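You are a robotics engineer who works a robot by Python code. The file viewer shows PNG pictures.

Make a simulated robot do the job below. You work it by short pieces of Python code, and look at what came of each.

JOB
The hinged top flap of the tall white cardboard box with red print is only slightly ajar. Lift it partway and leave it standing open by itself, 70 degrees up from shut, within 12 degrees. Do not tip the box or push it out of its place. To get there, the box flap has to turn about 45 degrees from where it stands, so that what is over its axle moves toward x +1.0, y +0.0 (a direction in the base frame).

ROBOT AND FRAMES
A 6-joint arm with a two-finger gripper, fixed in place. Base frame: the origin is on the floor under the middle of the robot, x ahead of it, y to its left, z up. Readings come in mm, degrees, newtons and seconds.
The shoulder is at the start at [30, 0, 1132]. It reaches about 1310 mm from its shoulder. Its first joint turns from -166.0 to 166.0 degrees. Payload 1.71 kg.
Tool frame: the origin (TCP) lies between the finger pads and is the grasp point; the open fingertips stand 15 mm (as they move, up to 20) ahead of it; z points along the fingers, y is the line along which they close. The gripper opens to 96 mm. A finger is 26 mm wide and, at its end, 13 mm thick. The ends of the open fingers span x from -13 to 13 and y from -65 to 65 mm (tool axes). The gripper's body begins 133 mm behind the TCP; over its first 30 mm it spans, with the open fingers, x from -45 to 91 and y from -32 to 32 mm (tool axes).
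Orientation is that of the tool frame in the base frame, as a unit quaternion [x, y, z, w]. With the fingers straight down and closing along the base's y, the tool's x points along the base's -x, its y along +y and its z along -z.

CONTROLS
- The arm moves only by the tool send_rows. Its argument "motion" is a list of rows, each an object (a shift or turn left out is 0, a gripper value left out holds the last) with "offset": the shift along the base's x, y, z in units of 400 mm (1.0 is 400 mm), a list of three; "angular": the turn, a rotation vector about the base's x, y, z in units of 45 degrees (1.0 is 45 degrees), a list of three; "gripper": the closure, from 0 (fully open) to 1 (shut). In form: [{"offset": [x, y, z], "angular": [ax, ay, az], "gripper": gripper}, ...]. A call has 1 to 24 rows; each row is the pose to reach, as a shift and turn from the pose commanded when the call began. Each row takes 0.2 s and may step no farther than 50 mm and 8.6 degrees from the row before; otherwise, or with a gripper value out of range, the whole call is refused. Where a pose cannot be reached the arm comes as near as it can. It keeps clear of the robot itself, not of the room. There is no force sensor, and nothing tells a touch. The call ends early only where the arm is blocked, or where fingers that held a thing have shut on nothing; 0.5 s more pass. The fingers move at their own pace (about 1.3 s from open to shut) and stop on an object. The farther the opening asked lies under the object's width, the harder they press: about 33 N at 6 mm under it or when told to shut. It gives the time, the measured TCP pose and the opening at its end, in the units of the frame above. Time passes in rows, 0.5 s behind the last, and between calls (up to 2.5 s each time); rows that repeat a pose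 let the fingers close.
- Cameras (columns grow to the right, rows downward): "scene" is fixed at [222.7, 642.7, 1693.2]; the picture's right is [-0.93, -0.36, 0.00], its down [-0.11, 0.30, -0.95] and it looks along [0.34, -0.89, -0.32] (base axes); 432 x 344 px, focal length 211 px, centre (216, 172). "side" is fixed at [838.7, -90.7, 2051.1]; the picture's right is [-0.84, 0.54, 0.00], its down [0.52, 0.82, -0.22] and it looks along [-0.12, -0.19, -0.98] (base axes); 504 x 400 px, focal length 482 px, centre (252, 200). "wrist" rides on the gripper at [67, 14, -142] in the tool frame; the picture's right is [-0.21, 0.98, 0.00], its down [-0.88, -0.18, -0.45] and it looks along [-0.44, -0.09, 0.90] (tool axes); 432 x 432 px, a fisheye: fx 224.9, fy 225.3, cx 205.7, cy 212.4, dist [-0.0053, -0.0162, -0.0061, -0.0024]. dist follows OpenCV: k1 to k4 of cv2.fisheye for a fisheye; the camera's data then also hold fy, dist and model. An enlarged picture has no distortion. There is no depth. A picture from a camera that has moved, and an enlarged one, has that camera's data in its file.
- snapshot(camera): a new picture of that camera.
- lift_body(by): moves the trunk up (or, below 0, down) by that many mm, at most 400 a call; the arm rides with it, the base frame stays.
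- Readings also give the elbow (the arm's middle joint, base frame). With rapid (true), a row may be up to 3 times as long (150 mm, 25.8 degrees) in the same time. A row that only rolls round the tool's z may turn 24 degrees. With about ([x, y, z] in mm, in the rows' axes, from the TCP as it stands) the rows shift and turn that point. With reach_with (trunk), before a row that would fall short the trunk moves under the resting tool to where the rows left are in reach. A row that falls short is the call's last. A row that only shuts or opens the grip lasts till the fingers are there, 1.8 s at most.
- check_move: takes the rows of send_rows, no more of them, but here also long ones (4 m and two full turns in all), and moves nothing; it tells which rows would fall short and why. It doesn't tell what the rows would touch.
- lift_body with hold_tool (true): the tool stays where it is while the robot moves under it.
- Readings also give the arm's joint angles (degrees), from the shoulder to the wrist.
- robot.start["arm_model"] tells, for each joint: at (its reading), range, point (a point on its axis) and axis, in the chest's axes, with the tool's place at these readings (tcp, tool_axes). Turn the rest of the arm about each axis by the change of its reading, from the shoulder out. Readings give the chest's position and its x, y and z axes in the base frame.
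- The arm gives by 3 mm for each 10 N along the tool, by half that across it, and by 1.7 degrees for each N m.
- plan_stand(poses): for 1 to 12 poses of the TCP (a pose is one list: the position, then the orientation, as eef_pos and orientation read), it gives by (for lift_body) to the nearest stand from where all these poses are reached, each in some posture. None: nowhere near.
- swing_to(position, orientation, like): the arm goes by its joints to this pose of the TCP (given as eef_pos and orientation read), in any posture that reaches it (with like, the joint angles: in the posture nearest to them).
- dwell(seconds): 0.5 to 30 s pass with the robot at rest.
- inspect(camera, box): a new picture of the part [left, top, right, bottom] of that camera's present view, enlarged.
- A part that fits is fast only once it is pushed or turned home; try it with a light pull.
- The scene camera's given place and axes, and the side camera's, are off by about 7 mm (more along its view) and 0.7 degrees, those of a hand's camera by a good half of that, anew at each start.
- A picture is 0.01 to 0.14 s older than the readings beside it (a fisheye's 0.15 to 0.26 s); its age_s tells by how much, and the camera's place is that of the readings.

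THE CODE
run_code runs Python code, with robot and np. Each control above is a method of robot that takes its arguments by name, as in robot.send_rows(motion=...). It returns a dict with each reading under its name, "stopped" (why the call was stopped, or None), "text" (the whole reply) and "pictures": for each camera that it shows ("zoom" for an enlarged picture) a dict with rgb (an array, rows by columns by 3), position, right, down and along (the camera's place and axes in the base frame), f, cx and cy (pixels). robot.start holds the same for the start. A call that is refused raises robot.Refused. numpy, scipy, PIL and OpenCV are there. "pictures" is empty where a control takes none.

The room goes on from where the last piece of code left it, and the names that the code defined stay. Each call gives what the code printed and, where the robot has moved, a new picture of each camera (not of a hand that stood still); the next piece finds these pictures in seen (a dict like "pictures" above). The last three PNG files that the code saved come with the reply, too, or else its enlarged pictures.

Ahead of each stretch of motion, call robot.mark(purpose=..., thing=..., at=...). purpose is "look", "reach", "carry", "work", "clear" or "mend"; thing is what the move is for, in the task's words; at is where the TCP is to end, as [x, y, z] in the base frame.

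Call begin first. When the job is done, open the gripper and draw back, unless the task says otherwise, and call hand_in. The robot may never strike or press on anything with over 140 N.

Request:
begin()

```text
The code runs in /workdir/runs/start0.
t: 0.0
eef_pos: [452.0, -188.9, 1453.6]
orientation: [0.0, 1.0, -0.001, -0.002]
opening: 95.8
joint angles: [25.4, -13.0, 0.0, 78.1, 0.3, 89.2, -25.4]
elbow: [-71.4, 47.7, 1619.2]
trunk travel left (down, up): [-299.0, 91.0]
chest position: [16.6, -0.3, 1130.4]
chest axes: [[0.9999, 0.0, -0.0156], [0.0, 1.0, 0.0], [0.0156, 0.0, 0.9999]]
at 0 s; pictures: scene, wrist, side
```

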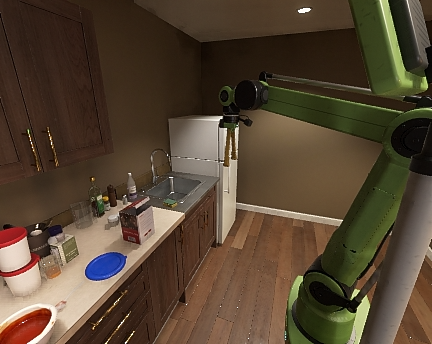

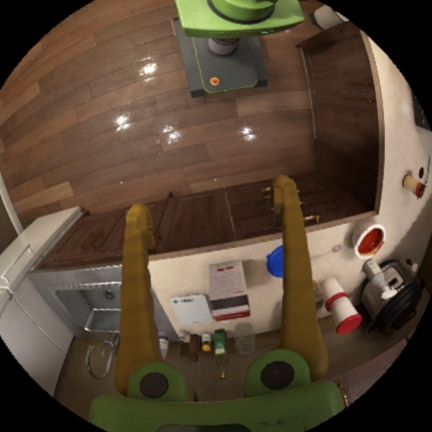

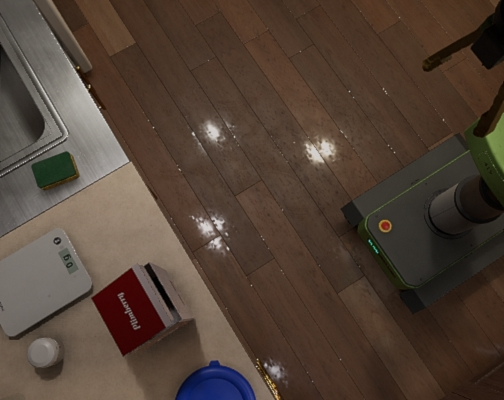

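```python
from PIL import Image
print(robot.start.keys())
print(robot.start['arm_model'])
def save(p,name):
    Image.fromarray(np.asarray(p['rgb']).astype(np.uint8)).save(name)
z1=robot.inspect(camera='side',box=[80,245,210,375])
z2=robot.inspect(camera='scene',box=[102,185,172,255])
z3=robot.inspect(camera='wrist',box=[185,245,275,335])
for z in (z1,z2,z3):
    print(z['text'])
    p=z['pictures']['zoom']
    print({k:v for k,v in p.items() if k!='rgb'},p['rgb'].shape)
```

```text
dict_keys(['stopped', 'text', 't', 'eef_pos', 'orientation', 'opening', 'joint angles', 'elbow', 'trunk travel left (down, up)', 'chest position', 'chest axes', 'pictures', 'arm_model'])
{'at': [25.4, -12.98, 0.0, 78.09, 0.3, 89.23, -25.4], 'range': [[-164.0, 164.0], [-52.0, 84.0], [0.0, 0.0], [28.0, 167.0], [-164.0, 164.0], [-115.0, 115.0], [-172.0, 172.0]], 'point': [[15.2, 0.0, -177.4], [12.4, 0.0, 0.6], [-20.3, 14.4, 146.1], [-96.5, 48.1, 485.4], [309.3, -145.3, 586.8], [399.6, -188.2, 588.2], [401.6, -188.3, 523.3]], 'axis': [[0.0156, 0.0, -0.9999], [0.0, 0.0, 0.0], [0.0, 0.0, 0.0], [0.0, 0.0, 0.0], [0.9032, -0.429, 0.014], [0.4289, 0.9033, 0.012], [0.03, -0.001, -0.9996]], 'slides': [False, False, False, False, False, False, False], 'tcp': [407.2, -188.5, 336.3], 'tool_axes': [[-0.9996, 0.0002, -0.03], [0.0002, 1.0, -0.001], [0.03, -0.001, -0.9996]]}
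3.08 times; it has an f, cx and cy of its own
{'position': array([ 838.7,  -90.7, 2051.1]), 'right': array([-0.8447,  0.5352,  0.    ]), 'down': array([ 0.5222,  0.8241, -0.2196]), 'along': array([-0.1175, -0.1855, -0.9756]), 'f': 1482.4, 'cx': 581.2, 'cy': -138.5, 'age_s': 0.045} (400, 504, 3)
4.91 times; it has an f, cx and cy of its own
{'position': array([ 222.7,  642.7, 1693.2]), 'right': array([-0.9336, -0.3584,  0.    ]), 'down': array([-0.1141,  0.2972, -0.948 ]), 'along': array([ 0.3397, -0.885 , -0.3184]), 'f': 1037.0, 'cx': 604.2, 'cy': -63.9, 'age_s': 0.034} (344, 432, 3)
3.95 times; it has an f, cx and cy of its own
{'position': array([ 385.1, -172.4, 1595.7]), 'right': array([ 0.2066,  0.9784, -0.0017]), 'down': array([ 0.8764, -0.1842,  0.4449]), 'along': array([ 0.435 , -0.0934, -0.8956]), 'f': 887.6, 'cx': 102.6, 'cy': -129.7, 'age_s': 0.222} (432, 432, 3)
at 0 s; pictures: 002_zoom.png, 003_zoom.png, 004_zoom.png
```

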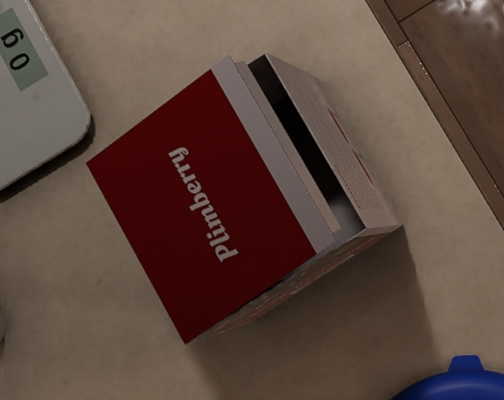

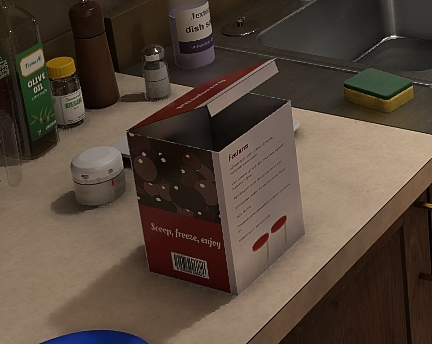

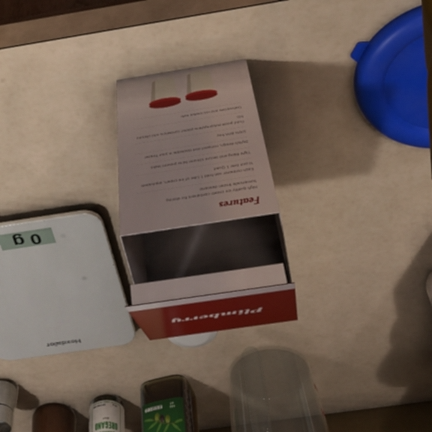

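```python
zs=robot.inspect(camera='side',box=[88,258,196,360])['pictures']['zoom']
zc=robot.inspect(camera='scene',box=[108,191,166,249])['pictures']['zoom']
zw=robot.inspect(camera='wrist',box=[196,256,264,324])['pictures']['zoom']
for n,p in (('zs',zs),('zc',zc),('zw',zw)):
    im=Image.fromarray(p['rgb'])
    a=np.asarray(im.resize((im.width*3,im.height*3),Image.BICUBIC)).astype(float)
    a=(255*(a/255)**0.7).astype(np.uint8)
    Image.fromarray(a).save(n+'.png')
    print({k:v for k,v in p.items() if k!='rgb'},p['rgb'].shape)
```

```text
{'position': array([ 838.7,  -90.7, 2051.1]), 'right': array([-0.8447,  0.5352,  0.    ]), 'down': array([ 0.5222,  0.8241, -0.2196]), 'along': array([-0.1175, -0.1855, -0.9756]), 'f': 1889.3, 'cx': 683.4, 'cy': -227.5, 'age_s': 0.045} (400, 504, 3)
{'position': array([ 222.7,  642.7, 1693.2]), 'right': array([-0.9336, -0.3584,  0.    ]), 'down': array([-0.1141,  0.2972, -0.948 ]), 'along': array([ 0.3397, -0.885 , -0.3184]), 'f': 1251.6, 'cx': 684.6, 'cy': -112.7, 'age_s': 0.034} (344, 432, 3)
{'position': array([ 385.1, -172.4, 1595.7]), 'right': array([ 0.2066,  0.9784, -0.0017]), 'down': array([ 0.8764, -0.1842,  0.4449]), 'along': array([ 0.435 , -0.0934, -0.8956]), 'f': 1196.7, 'cx': 69.6, 'cy': -234.7, 'age_s': 0.222} (432, 432, 3)
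at 0 s; pictures: zs.png, zc.png, zw.png
```

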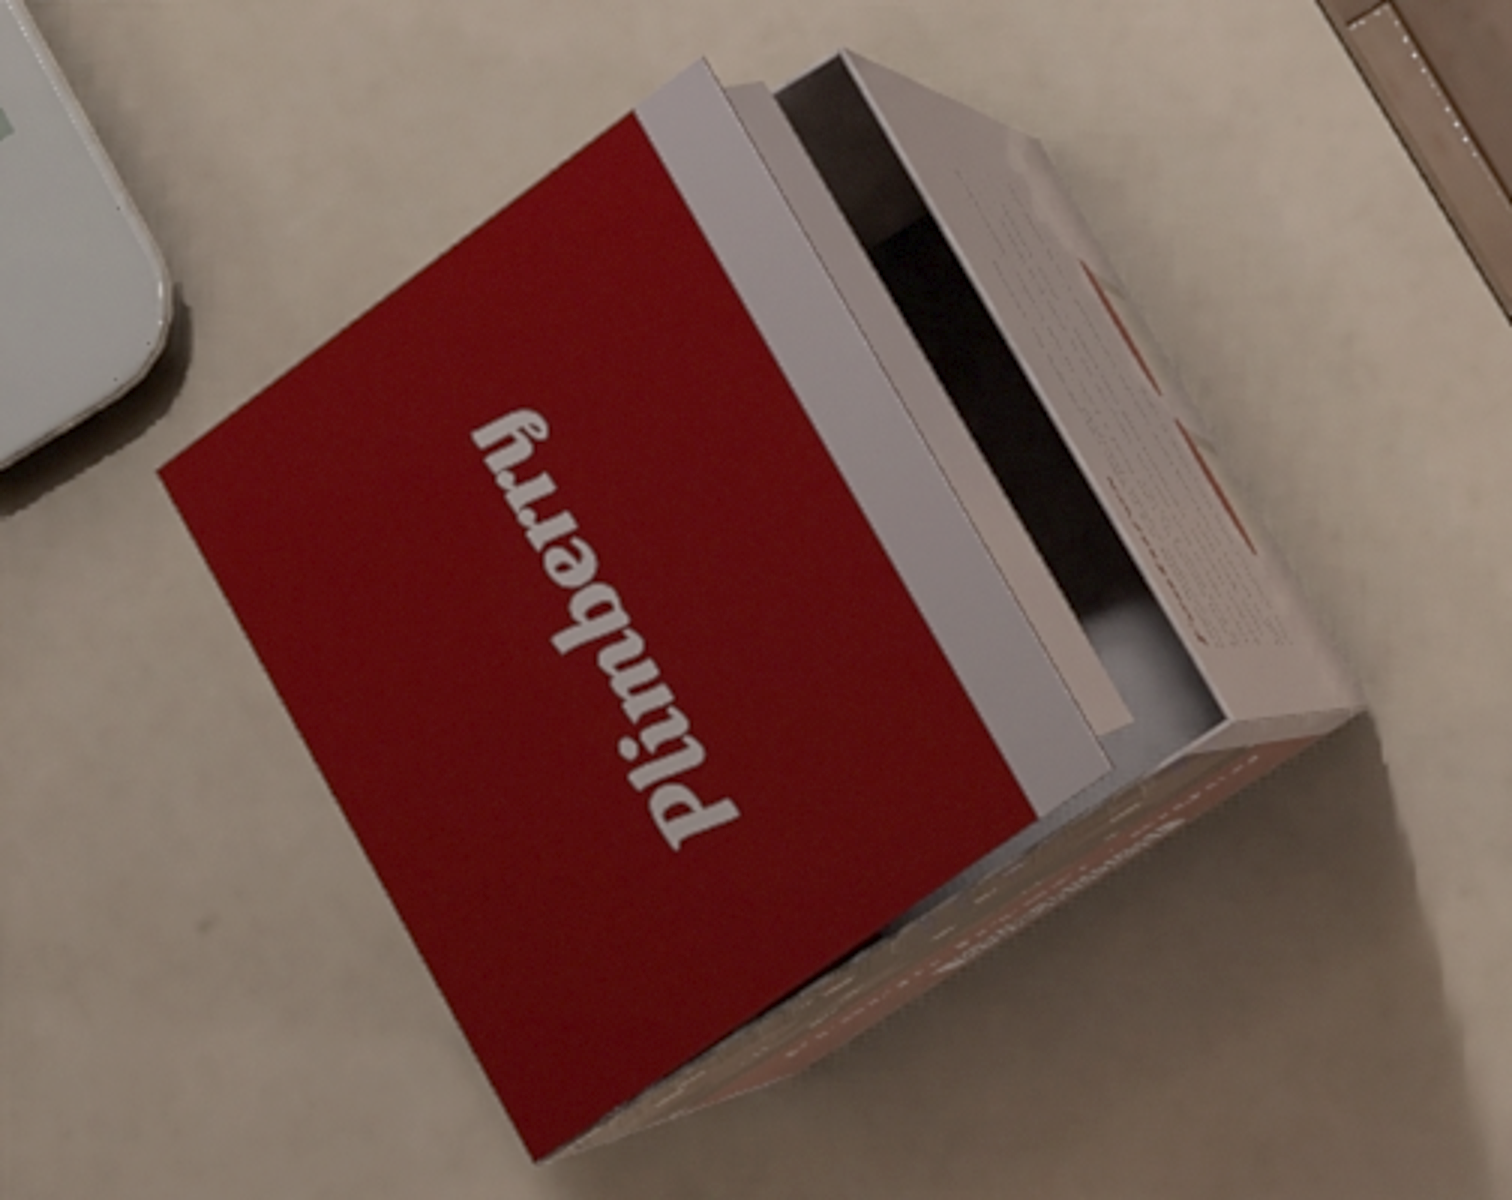

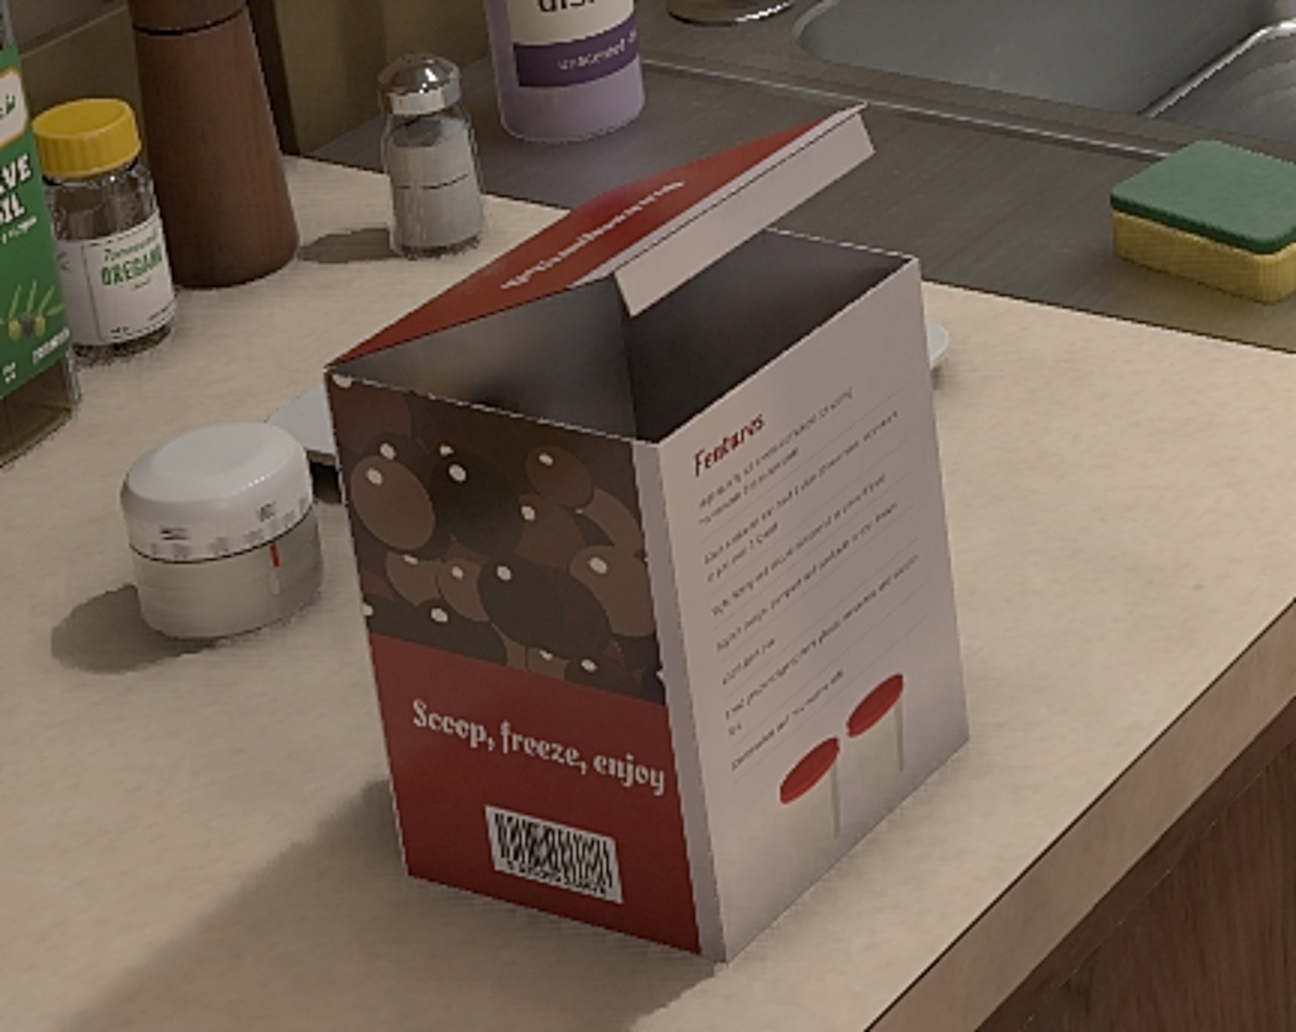

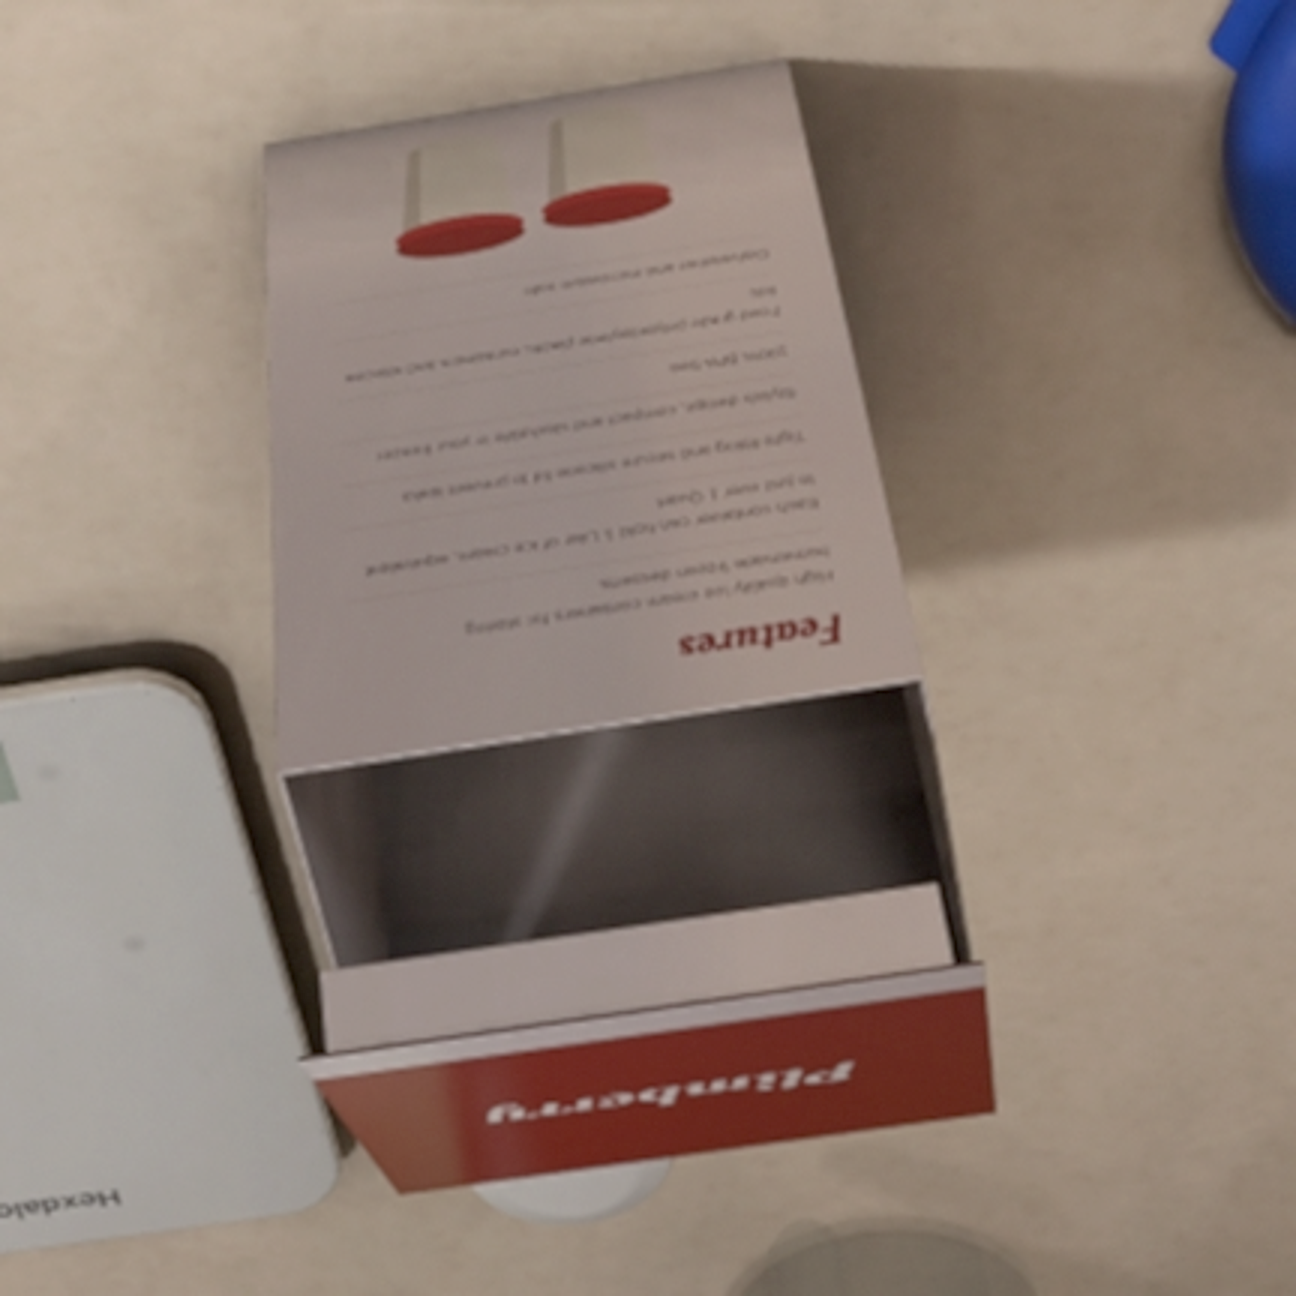

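```python
from scipy.optimize import least_squares
from scipy.spatial.transform import Rotation as Rot
np.set_printoptions(precision=2,suppress=True)
def ray(p,u,v,s=3):
    u=u/s; v=v/s
    d=p['along']+p['right']*(u-p['cx'])/p['f']+p['down']*(v-p['cy'])/p['f']
    return np.array(p['position'],float),d/np.linalg.norm(d)
def tri(rs):
    A=np.zeros((3,3));b=np.zeros(3)
    for o,d in rs:
        M=np.eye(3)-np.outer(d,d);A+=M;b+=M@o
    x=np.linalg.solve(A,b)
    return x,np.array([np.linalg.norm(np.cross(x-o,d)) for o,d in rs])
cams={'s':zs,'c':zc,'w':zw}
# L = +y, R = -y
obs={'hingeL':{'s':(535,1162),'c':(326,368),'w':(996,1112)},
'hingeR':{'s':(157,471),'w':(401,1194)},
'rimL':{'s':(1228,720),'c':(657,445),'w':(921,681)},
'rimR':{'s':(844,48),'c':(918,258),'w':(281,775)},
'flapL':{'s':(1113,768),'c':(611,273),'w':(984,961)},
'flapR':{'s':(704,56),'c':(866,103),'w':(299,1058)},
'lipL':{'s':(1134,720),'c':(632,316),'w':(937,881)},
'lipR':{'s':(764,82),'c':(874,152),'w':(320,971)},
'botL':{'s':(1366,708),'c':(727,962),'w':(789,59)},
'botR':{'s':(1040,139),'c':(970,738),'w':(264,146)},
}
for k,o in obs.items():
    print(k,*tri([ray(cams[c],*uv) for c,uv in o.items()]))
def model(q):
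    hx,hy,hz,yaw,W,D,H,a,lip,ins=q
    ex=np.array([np.cos(yaw),np.sin(yaw),0]);ey=np.array([-np.sin(yaw),np.cos(yaw),0]);ez=np.array([0,0,1.])
    h=np.array([hx,hy,hz]); u=-ex*np.cos(a)+ez*np.sin(a); n=ex*np.sin(a)+ez*np.cos(a)
    m={}
    for s,sg in (('L',1),('R',-1)):
        b=h+sg*ey*W/2
        m['hinge'+s]=b; m['rim'+s]=b-ex*D; m['flap'+s]=b+u*D; m['bot'+s]=b-ex*D-ez*H
        m['lip'+s]=b+u*(D-1.5)-n*lip-sg*ey*ins
    return m
def proj(p,X,e=np.zeros(6),s=3):
    d=Rot.from_rotvec(e[3:]).inv().apply(X-p['position']-e[:3])
    z=d@p['along']
    return np.array([p['cx']+p['f']*(d@p['right'])/z,p['cy']+p['f']*(d@p['down'])/z])*s
def res(x):
    m=model(x[:10]); E={'s':x[10:16],'c':x[16:22],'w':x[22:28]}
    r=[]
    for k,o in obs.items():
        for c,uv in o.items(): r+=list((proj(cams[c],m[k],E[c])-uv)/2.5)
    for c,k in (('s',1),('c',1),('w',.55)):
        r+=list(E[c][:3]/(5*k))+list(E[c][3:]/np.radians(.45*k))
    return np.array(r)
x0=np.r_[900,0,1100,0,140,120,180,.43,18,3,np.zeros(18)]
sol=least_squares(res,x0,x_scale='jac'); X=sol.x
print(X[:10],np.degrees(X[[3,7]]),sol.cost)
print(np.sqrt(np.diag(np.linalg.inv(sol.jac.T@sol.jac)))[:10])
for i in range(3): print(X[10+6*i:13+6*i],np.degrees(X[13+6*i:16+6*i]))
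for k,v in model(X[:10]).items(): print(k,v)
for n in ('scene','wrist'):
    im=Image.fromarray(robot.start['pictures'][n]['rgb']); im.resize((im.width*3,im.height*3),Image.BICUBIC).save(n+'.png')
g=robot.inspect(camera='scene',box=[190,70,290,175])['pictures']['zoom']
im=Image.fromarray(g['rgb']); im.resize((im.width*3,im.height*3),Image.BICUBIC).save('g.png')
```

```text
hingeL [1096.58 -146.66 1094.48] [ 3.61 15.96 13.37]
hingeR [1097.02 -279.44 1078.43] [1.33 1.33]
rimL [ 966.7  -146.77 1095.16] [ 3.53 15.77 13.49]
rimR [ 965.76 -274.69 1096.37] [ 3.81 16.89 13.9 ]
flapL [ 977.47 -146.9  1150.68] [ 2.98 15.09 13.29]
flapR [ 979.1  -274.68 1150.29] [ 4.76 17.89 14.13]
lipL [ 974.42 -151.91 1134.67] [ 3.8  16.04 13.36]
lipR [ 974.55 -269.38 1135.72] [ 4.12 17.23 14.07]
botL [ 965.16 -145.64  908.68] [ 2.32 16.11 15.22]
botR [ 964.46 -274.64  909.94] [ 2.76 17.55 15.58]
[1090.34 -215.38 1092.12    0.    128.52  129.25  189.61    0.43   14.69
    5.54] [ 0.04 24.89] 27.27714034764257
[4.78 3.3  4.96 0.   0.84 0.87 1.44 0.   0.33 0.24]
[-0.09 -2.49 -7.1 ] [-0.24  0.1   0.23]
[-6.66  2.64 -1.64] [ 0.33  0.33 -0.77]
[ 2.04 -0.05  2.65] [-0.01 -0.26 -0.  ]
hingeL [1090.29 -151.12 1092.12]
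rimL [ 961.04 -151.22 1092.12]
flapL [ 973.04 -151.21 1146.52]
botL [ 961.04 -151.22  902.51]
lipL [ 968.23 -156.75 1132.56]
hingeR [1090.39 -279.64 1092.12]
rimR [ 961.13 -279.73 1092.12]
flapR [ 973.14 -279.72 1146.52]
botR [ 961.13 -279.73  902.51]
lipR [ 968.32 -274.19 1132.56]
at 0 s; pictures: scene.png, wrist.png, g.png
```

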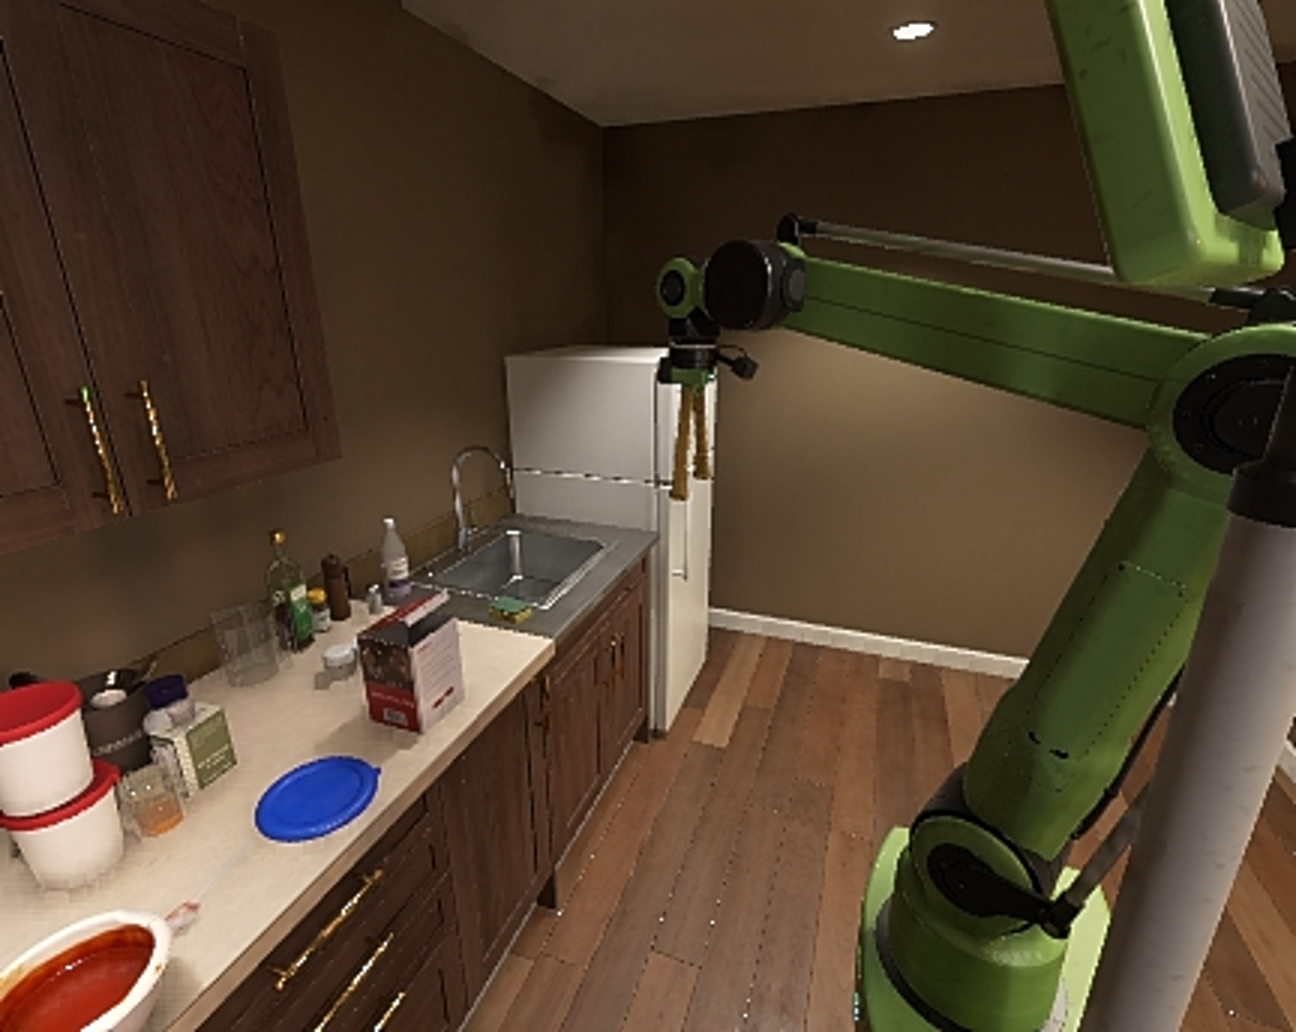

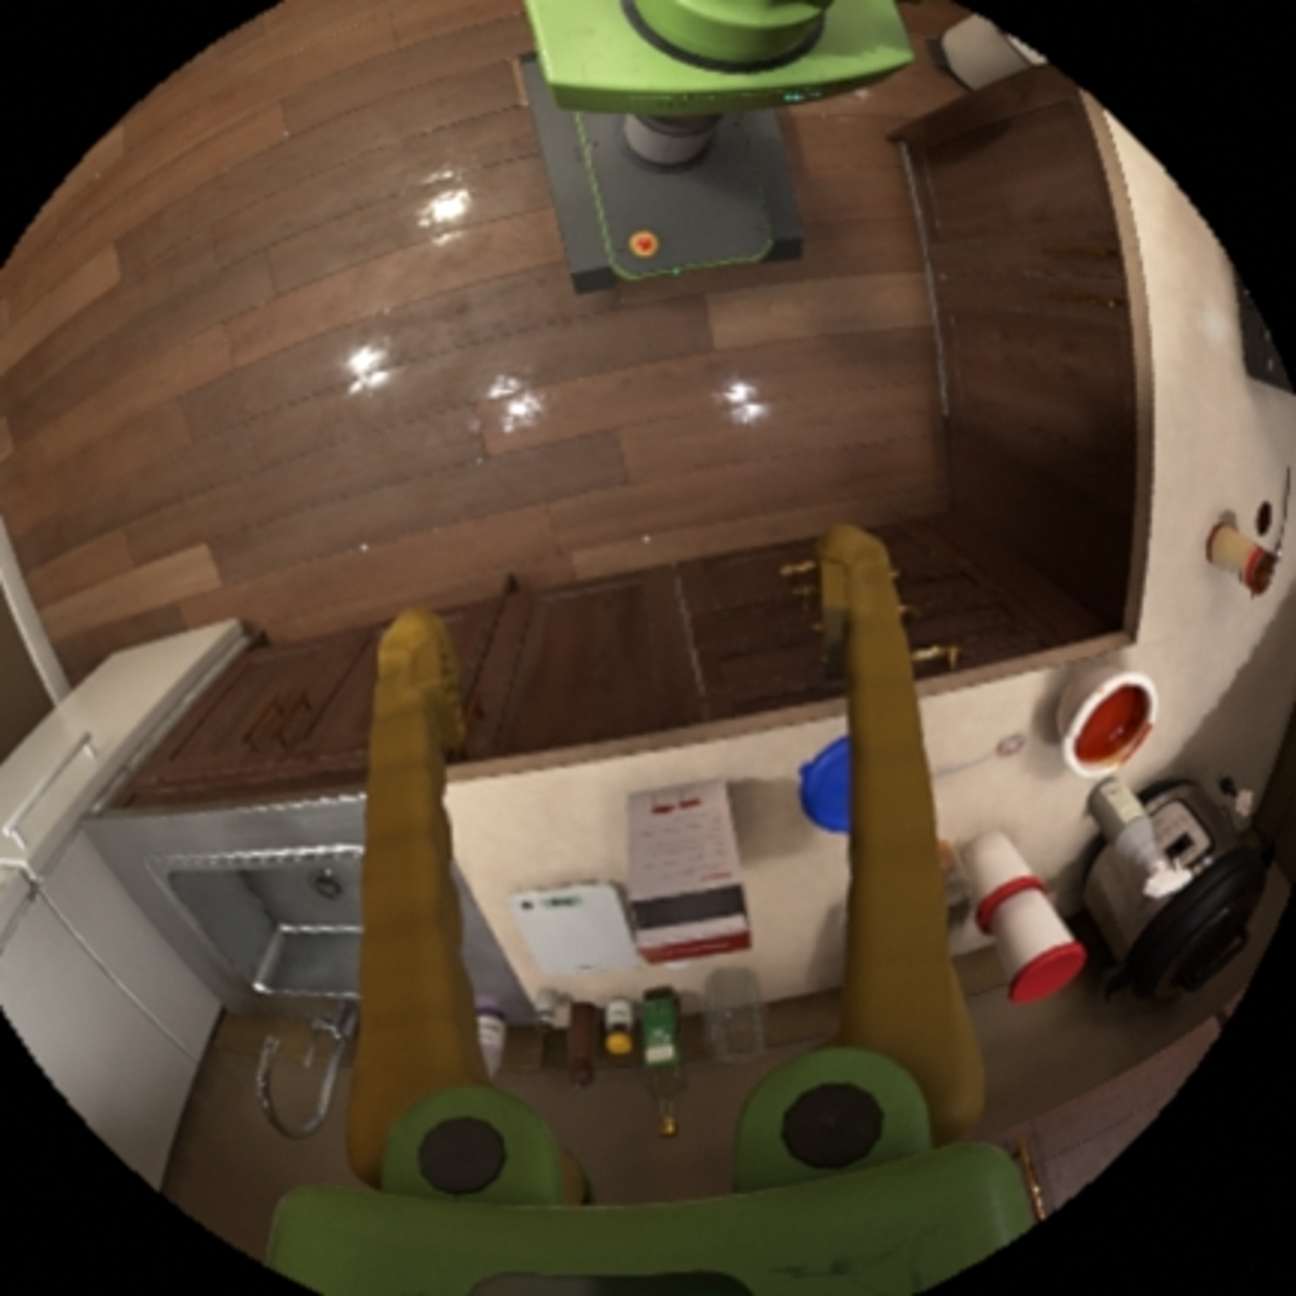

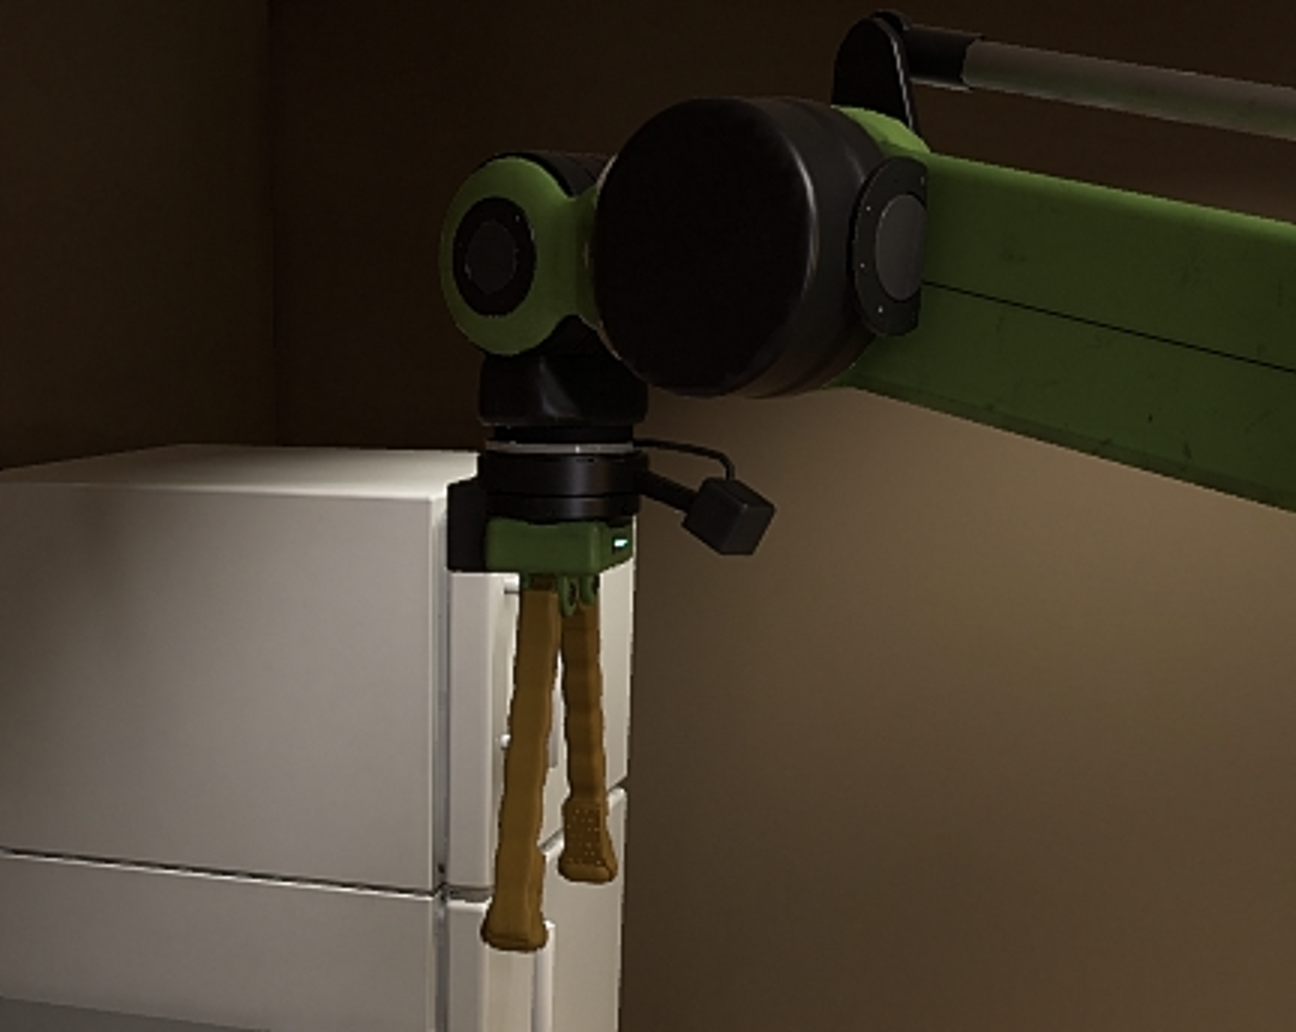

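```python
am=robot.start['arm_model']
CP=np.array(robot.start['chest position']); CA=np.array(robot.start['chest axes']).T
pts=np.array(am['point']); axs=np.array(am['axis']); at=np.array(am['at'])
pa=CA.T@np.array([np.sin(np.radians(25.4)),np.cos(np.radians(25.4)),0])
axs[1]=pa; axs[3]=pa
def fk(dq):
    p=np.array(am['tcp']); R=np.array(am['tool_axes']).T
    for i in (6,5,4,3,1,0):
        r=Rot.from_rotvec(axs[i]/np.linalg.norm(axs[i])*np.radians(dq[i])).as_matrix()
        p=pts[i]+r@(p-pts[i]); R=r@R
    return CP+CA@p, Rot.from_matrix(CA@R)
print(fk(np.zeros(7))[0],fk(np.zeros(7))[1].as_quat(),robot.start['eef_pos'])
```

```text
[ 429.01 -188.8  1460.31] [ 0.    1.   -0.    0.01] [452.0, -188.9, 1453.6]
at 0 s; pictures: none, as the robot has not moved
```

```python
import cv2
g2=robot.inspect(camera='side',box=[404,20,504,150])['pictures']['zoom']
p0=np.array(robot.start['eef_pos']); R0=Rot.from_quat(robot.start['orientation'])
def big(p,s=3,gam=0.7):
    im=Image.fromarray(p['rgb'])
    a=np.asarray(im.resize((im.width*s,im.height*s),Image.BICUBIC)).astype(float)
    return np.ascontiguousarray((255*(a/255)**gam).astype(np.uint8))
for nm,p,e in (('g',g,X[16:22]),('g2',g2,X[10:16])):
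    a=big(p)
    for P,col in ((p0,(0,255,255)),(fk(np.zeros(7))[0],(255,0,255))):
        for sx in (-13,13):
            for sy in (-65,-52,52,65):
                uv=proj(p,P+R0.apply([sx,sy,15]),e); cv2.circle(a,tuple(int(round(t)) for t in uv),3,col,-1)
    for i in (4,5,6):
        uv=proj(p,CP+CA@pts[i],e); cv2.circle(a,tuple(int(round(t)) for t in uv),4,(255,0,0),-1)
    uv=proj(p,zw['position'],e); cv2.circle(a,tuple(int(round(t)) for t in uv),4,(255,255,0),-1)
    Image.fromarray(a).save(nm+'.png')
```

```text
at 0 s; pictures: g.png, g2.png
```

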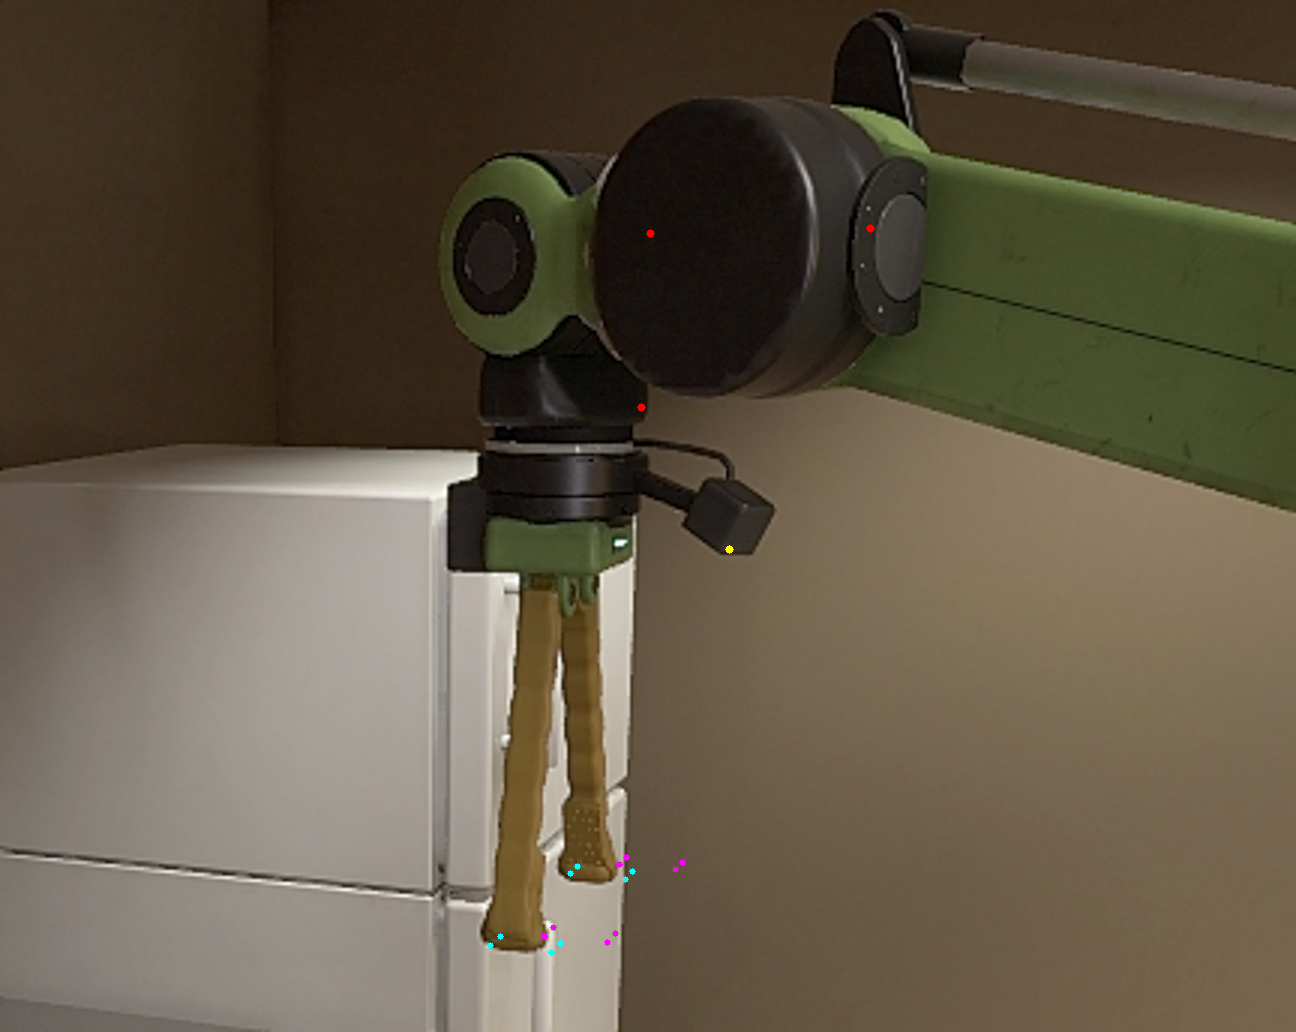

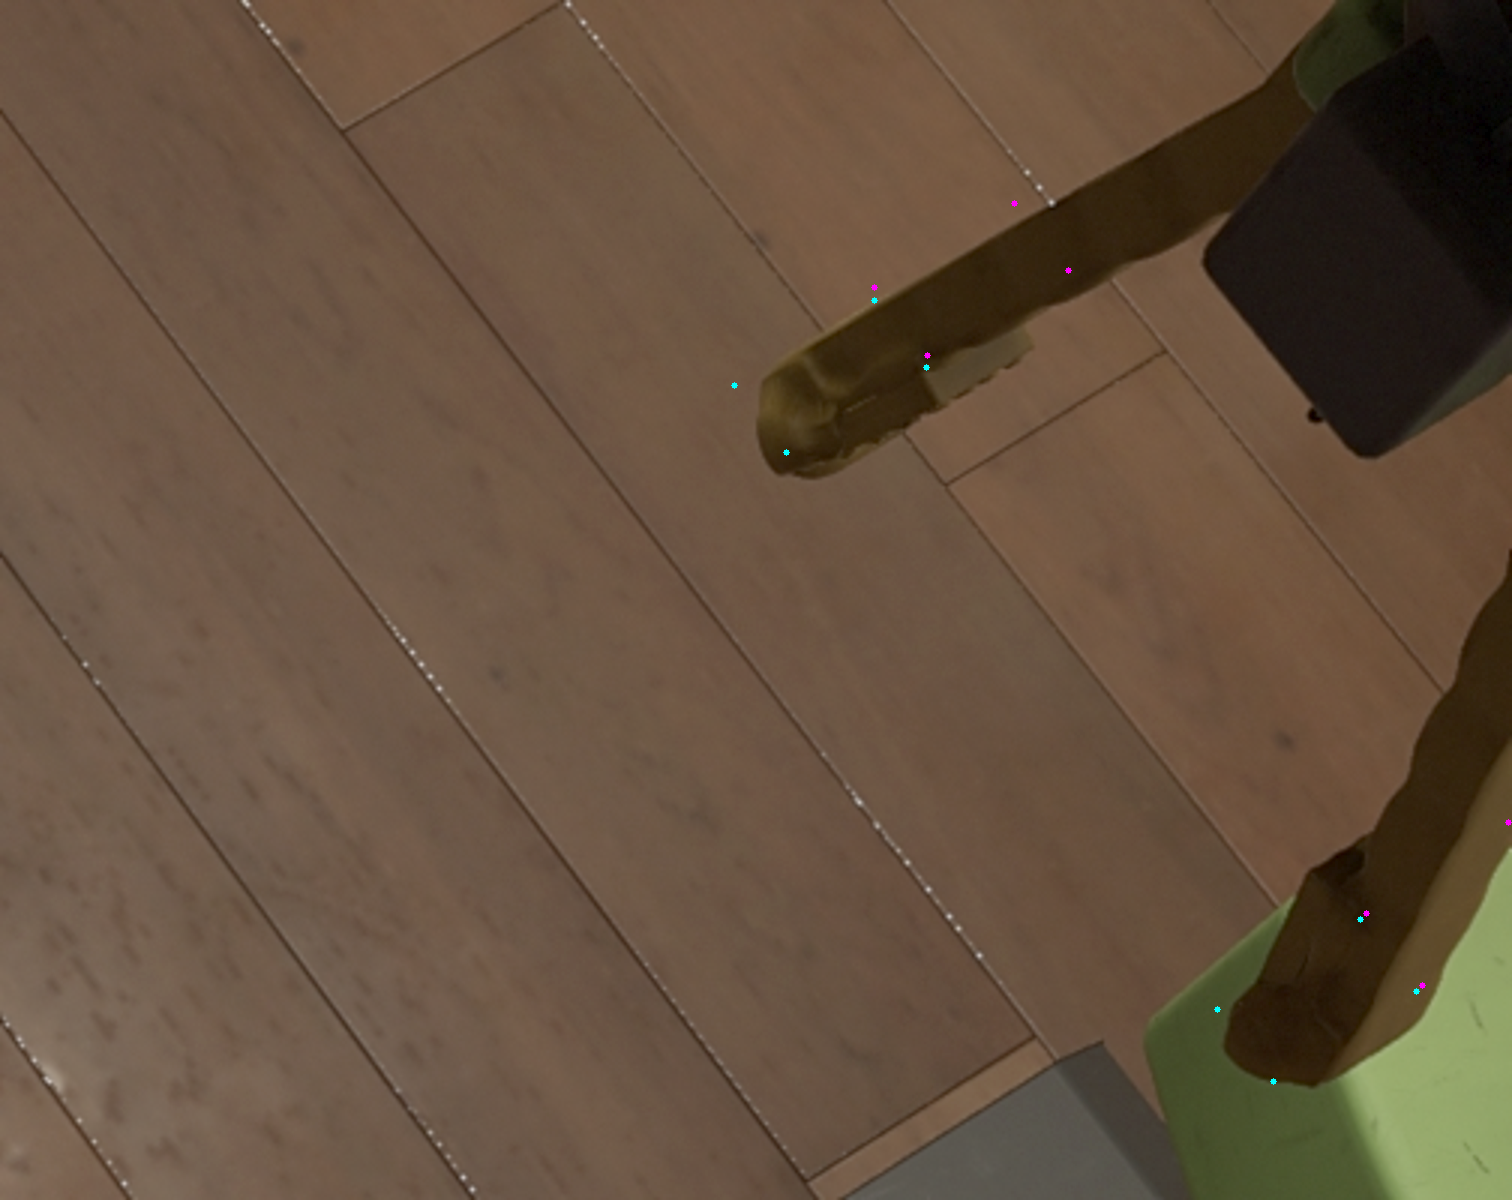

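```python
pf,Rf=fk(np.zeros(7)); Rc=R0*Rf.inv()
def fk2(dq):
    p,R=fk(dq); return p0+Rc.apply(p-pf), Rc*R
Rt=Rot.from_matrix(np.array([[0,0,-1],[0,1,0],[1,0,0]]).T)
P1=np.array([900,-215,1113.])
def ikr(v):
    dq=np.insert(v,2,0); p,R=fk2(dq)
    return np.r_[p-P1,300*(R*Rt.inv()).as_rotvec()]
s=least_squares(ikr,[-8,50,0,0,-140,25]); dq1=np.insert(s.x,2,0); print(at+dq1,s.cost)
def mkrows(poses,pc,Rc_,grips=None):
    rows=[];pp,Rp=pc,Rc_;mx=[0,0]
    for i,(p,R) in enumerate(poses):
        r={'offset':list(map(float,(p-pc)/400)),'angular':list(map(float,np.degrees((R*Rc_.inv()).as_rotvec())/45))}
        if grips is not None: r['gripper']=float(grips[i])
        rows.append(r); mx=[max(mx[0],np.linalg.norm(p-pp)),max(mx[1],np.degrees((R*Rp.inv()).magnitude()))];pp,Rp=p,R
    print('max step',mx)
    return rows
N=22
ss=[(lambda t:t*t*(3-2*t))((i+1)/N) for i in range(N)]
poses=[fk2(dq1*t) for t in ss]
for (p,R),t in zip(poses,ss): print(p,R.apply([0,0,1]),at+dq1*t)
rows=mkrows(poses,p0,R0,[min(1,(i+1)/14) for i in range(N)])
print(robot.check_move(motion=rows)['text'])
posesB=[(p0+(P1-p0)*t,Rot.from_rotvec((Rt*R0.inv()).as_rotvec()*t)*R0) for t in ss]
rowsB=mkrows(posesB,p0,R0,[min(1,(i+1)/14) for i in range(N)])
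print(robot.check_move(motion=rowsB)['text'])
```

```text
[ 19.59  33.43   0.    90.82 -22.28 -62.13  11.27] 3.053566382363473e-26
[ 456.67 -191.51 1450.68] [ 0.   -0.01 -1.  ] [ 25.37 -12.7    0.    78.17   0.16  88.32 -25.18]
[ 470.03 -198.91 1442.34] [ 0.03 -0.03 -1.  ] [ 25.26 -11.9    0.    78.39  -0.23  85.7  -24.55]
[ 491.   -210.4  1429.29] [ 0.06 -0.05 -1.  ] [ 25.11 -10.63   0.    78.74  -0.84  81.55 -23.54]
[ 518.4  -225.08 1412.29] [ 0.11 -0.09 -0.99] [ 24.89  -8.94   0.    79.2   -1.67  76.04 -22.2 ]
[ 550.99 -241.89 1392.18] [ 0.17 -0.13 -0.98] [ 24.64  -6.88   0.    79.76  -2.67  69.33 -20.58]
[ 587.49 -259.61 1369.78] [ 0.23 -0.18 -0.96] [ 24.34  -4.51   0.    80.41  -3.82  61.6  -18.71]
[ 626.6  -276.91 1345.91] [ 0.31 -0.22 -0.92] [ 24.01  -1.87   0.    81.14  -5.1   53.01 -16.63]
[ 666.98 -292.42 1321.3 ] [ 0.39 -0.26 -0.88] [ 23.65   0.97   0.    81.91  -6.48  43.74 -14.38]
[ 707.28 -304.85 1296.6 ] [ 0.48 -0.3  -0.83] [ 23.28   3.97   0.    82.74  -7.94  33.96 -12.01]
[ 746.17 -313.18 1272.33] [ 0.56 -0.32 -0.76] [22.89  7.07  0.   83.59 -9.45 23.84 -9.56]
[ 782.38 -316.73 1248.94] [ 0.65 -0.32 -0.69] [ 22.49  10.23   0.    84.45 -10.99  13.55  -7.06]
[ 814.73 -315.3  1226.77] [ 0.73 -0.31 -0.61] [ 22.1   13.38   0.    85.32 -12.52   3.26  -4.57]
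[ 842.32 -309.2  1206.09] [ 0.8  -0.29 -0.53] [ 21.71  16.48   0.    86.17 -14.03  -6.86  -2.12]
[ 864.54 -299.17 1187.16] [ 0.86 -0.26 -0.44] [ 21.33  19.48   0.    86.99 -15.49 -16.64   0.25]
[ 881.18 -286.3  1170.16] [ 0.91 -0.22 -0.36] [ 20.98  22.33   0.    87.77 -16.87 -25.91   2.5 ]
[ 892.5  -271.9  1155.25] [ 0.95 -0.17 -0.28] [ 20.65  24.96   0.    88.49 -18.16 -34.5    4.58]
[ 899.14 -257.25 1142.53] [ 0.97 -0.12 -0.2 ] [ 20.35  27.33   0.    89.14 -19.31 -42.23   6.45]
[ 902.07 -243.56 1132.05] [ 0.99 -0.08 -0.13] [ 20.09  29.39   0.    89.71 -20.31 -48.94   8.07]
[ 902.48 -231.8  1123.83] [ 1.   -0.05 -0.08] [ 19.88  31.08   0.    90.17 -21.13 -54.46   9.41]
[ 901.58 -222.76 1117.89] [ 1.   -0.02 -0.04] [ 19.72  32.35   0.    90.52 -21.75 -58.61  10.42]
[ 900.48 -217.01 1114.25] [ 1.   -0.01 -0.01] [ 19.62  33.15   0.    90.74 -22.14 -61.22  11.05]
[ 900. -215. 1113.] [1. 0. 0.] [ 19.59  33.43   0.    90.82 -22.28 -62.13  11.27]
max step [np.float64(49.763440367171874), np.float64(6.513303773622868)]
every row is in reach
max step [np.float64(38.306245338855256), np.float64(6.135045987281442)]
every row is in reach
at 0 s; pictures: scene, wrist, side
```

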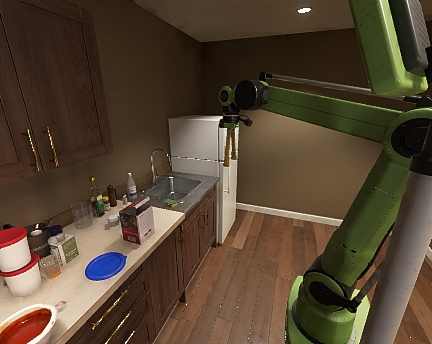

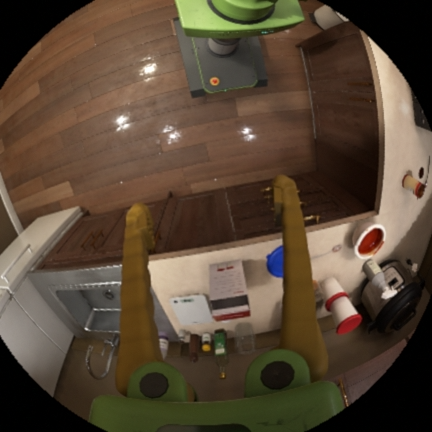

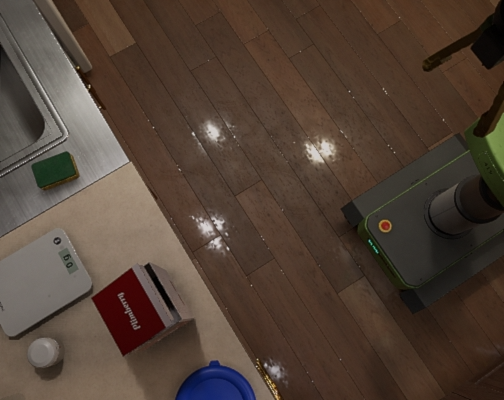

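```python
N=20
ss=[(lambda t:t*t*(3-2*t))((i+1)/N) for i in range(N)]
poses=[]
for t in ss:
    pt=p0+(P1-p0)*t
    def mk(v):
        d=dq1*t; d[[0,1,3]]=v; return d
    s=least_squares(lambda v:fk2(mk(v))[0]-pt,(dq1*t)[[0,1,3]])
    poses.append(fk2(mk(s.x)))
poses[-1]=(P1,Rt)
rows=mkrows(poses,p0,R0,[min(1,(i+1)/14) for i in range(N)])
c=robot.check_move(motion=rows)['text'];print(c)
if 'every row is in reach' in c:
    robot.mark(purpose='reach',thing='top flap of the white cardboard box',at=list(map(float,P1)))
    r=robot.send_rows(motion=rows); print(r['text'])
```

```text
max step [np.float64(42.11242583228133), np.float64(6.47520964352089)]
every row is in reach
t: 5.2
eef_pos: [900.3, -214.4, 1113.2]
orientation: [0.003, 0.706, -0.001, 0.708]
opening: 0.3
joint angles: [19.6, 38.3, 0.0, 150.3, 93.1, 19.4, -92.7]
elbow: [323.6, -104.2, 1522.7]
joints allow a turn about the tool's z of: [260.0, -80.0]
trunk travel left (down, up): [-299.0, 91.0]
chest position: [17.0, -0.3, 1130.4]
chest axes: [[0.9999, 0.0, -0.0159], [0.0, 1.0, 0.0], [0.0159, 0.0, 0.9999]]
at 5 s; pictures: scene, wrist, side
```

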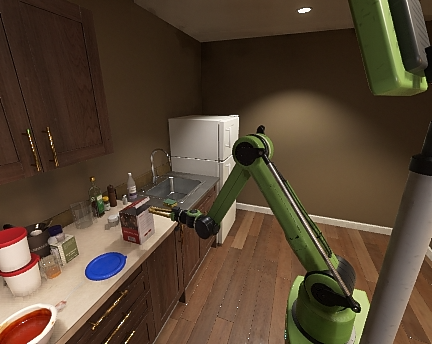

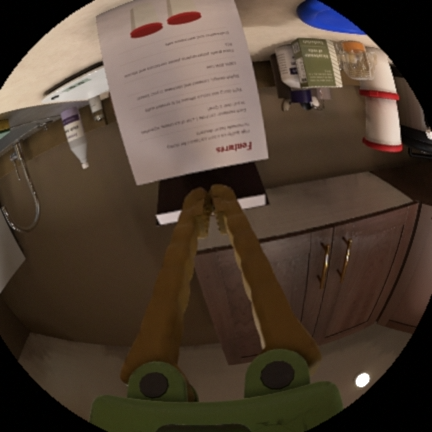

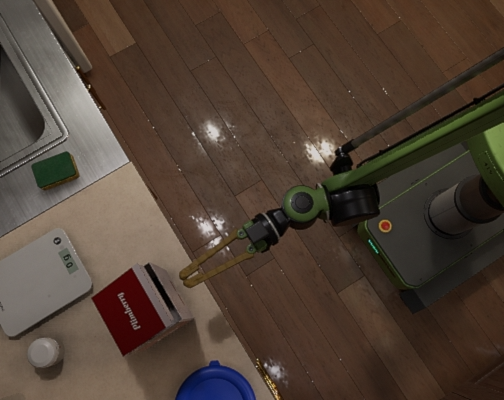

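```python
r1=r
zw2=robot.inspect(camera='wrist',box=[122,110,282,270])['pictures']['zoom']
zc2=robot.inspect(camera='scene',box=[115,185,187,243])['pictures']['zoom']
zs2=robot.inspect(camera='side',box=[125,240,235,328])['pictures']['zoom']
p1=np.array(r1['eef_pos']);R1=Rot.from_quat(r1['orientation'])
for nm,p,e in (('zw2',zw2,X[22:28]*0),('zc2',zc2,X[16:22]),('zs2',zs2,X[10:16])):
    a=big(p)
    for k,v in model(X[:10]).items():
        uv=proj(p,v,e); cv2.circle(a,tuple(int(round(t)) for t in uv),3,(0,255,0),-1)
    for sx in (-13,13):
        for sy in (-13,0,13):
            uv=proj(p,p1+R1.apply([sx,sy,20]),e); cv2.circle(a,tuple(int(round(t)) for t in uv),2,(0,255,255),-1)
    Image.fromarray(a).save(nm+'.png')
```

```text
at 5 s; pictures: zw2.png, zc2.png, zs2.png
```

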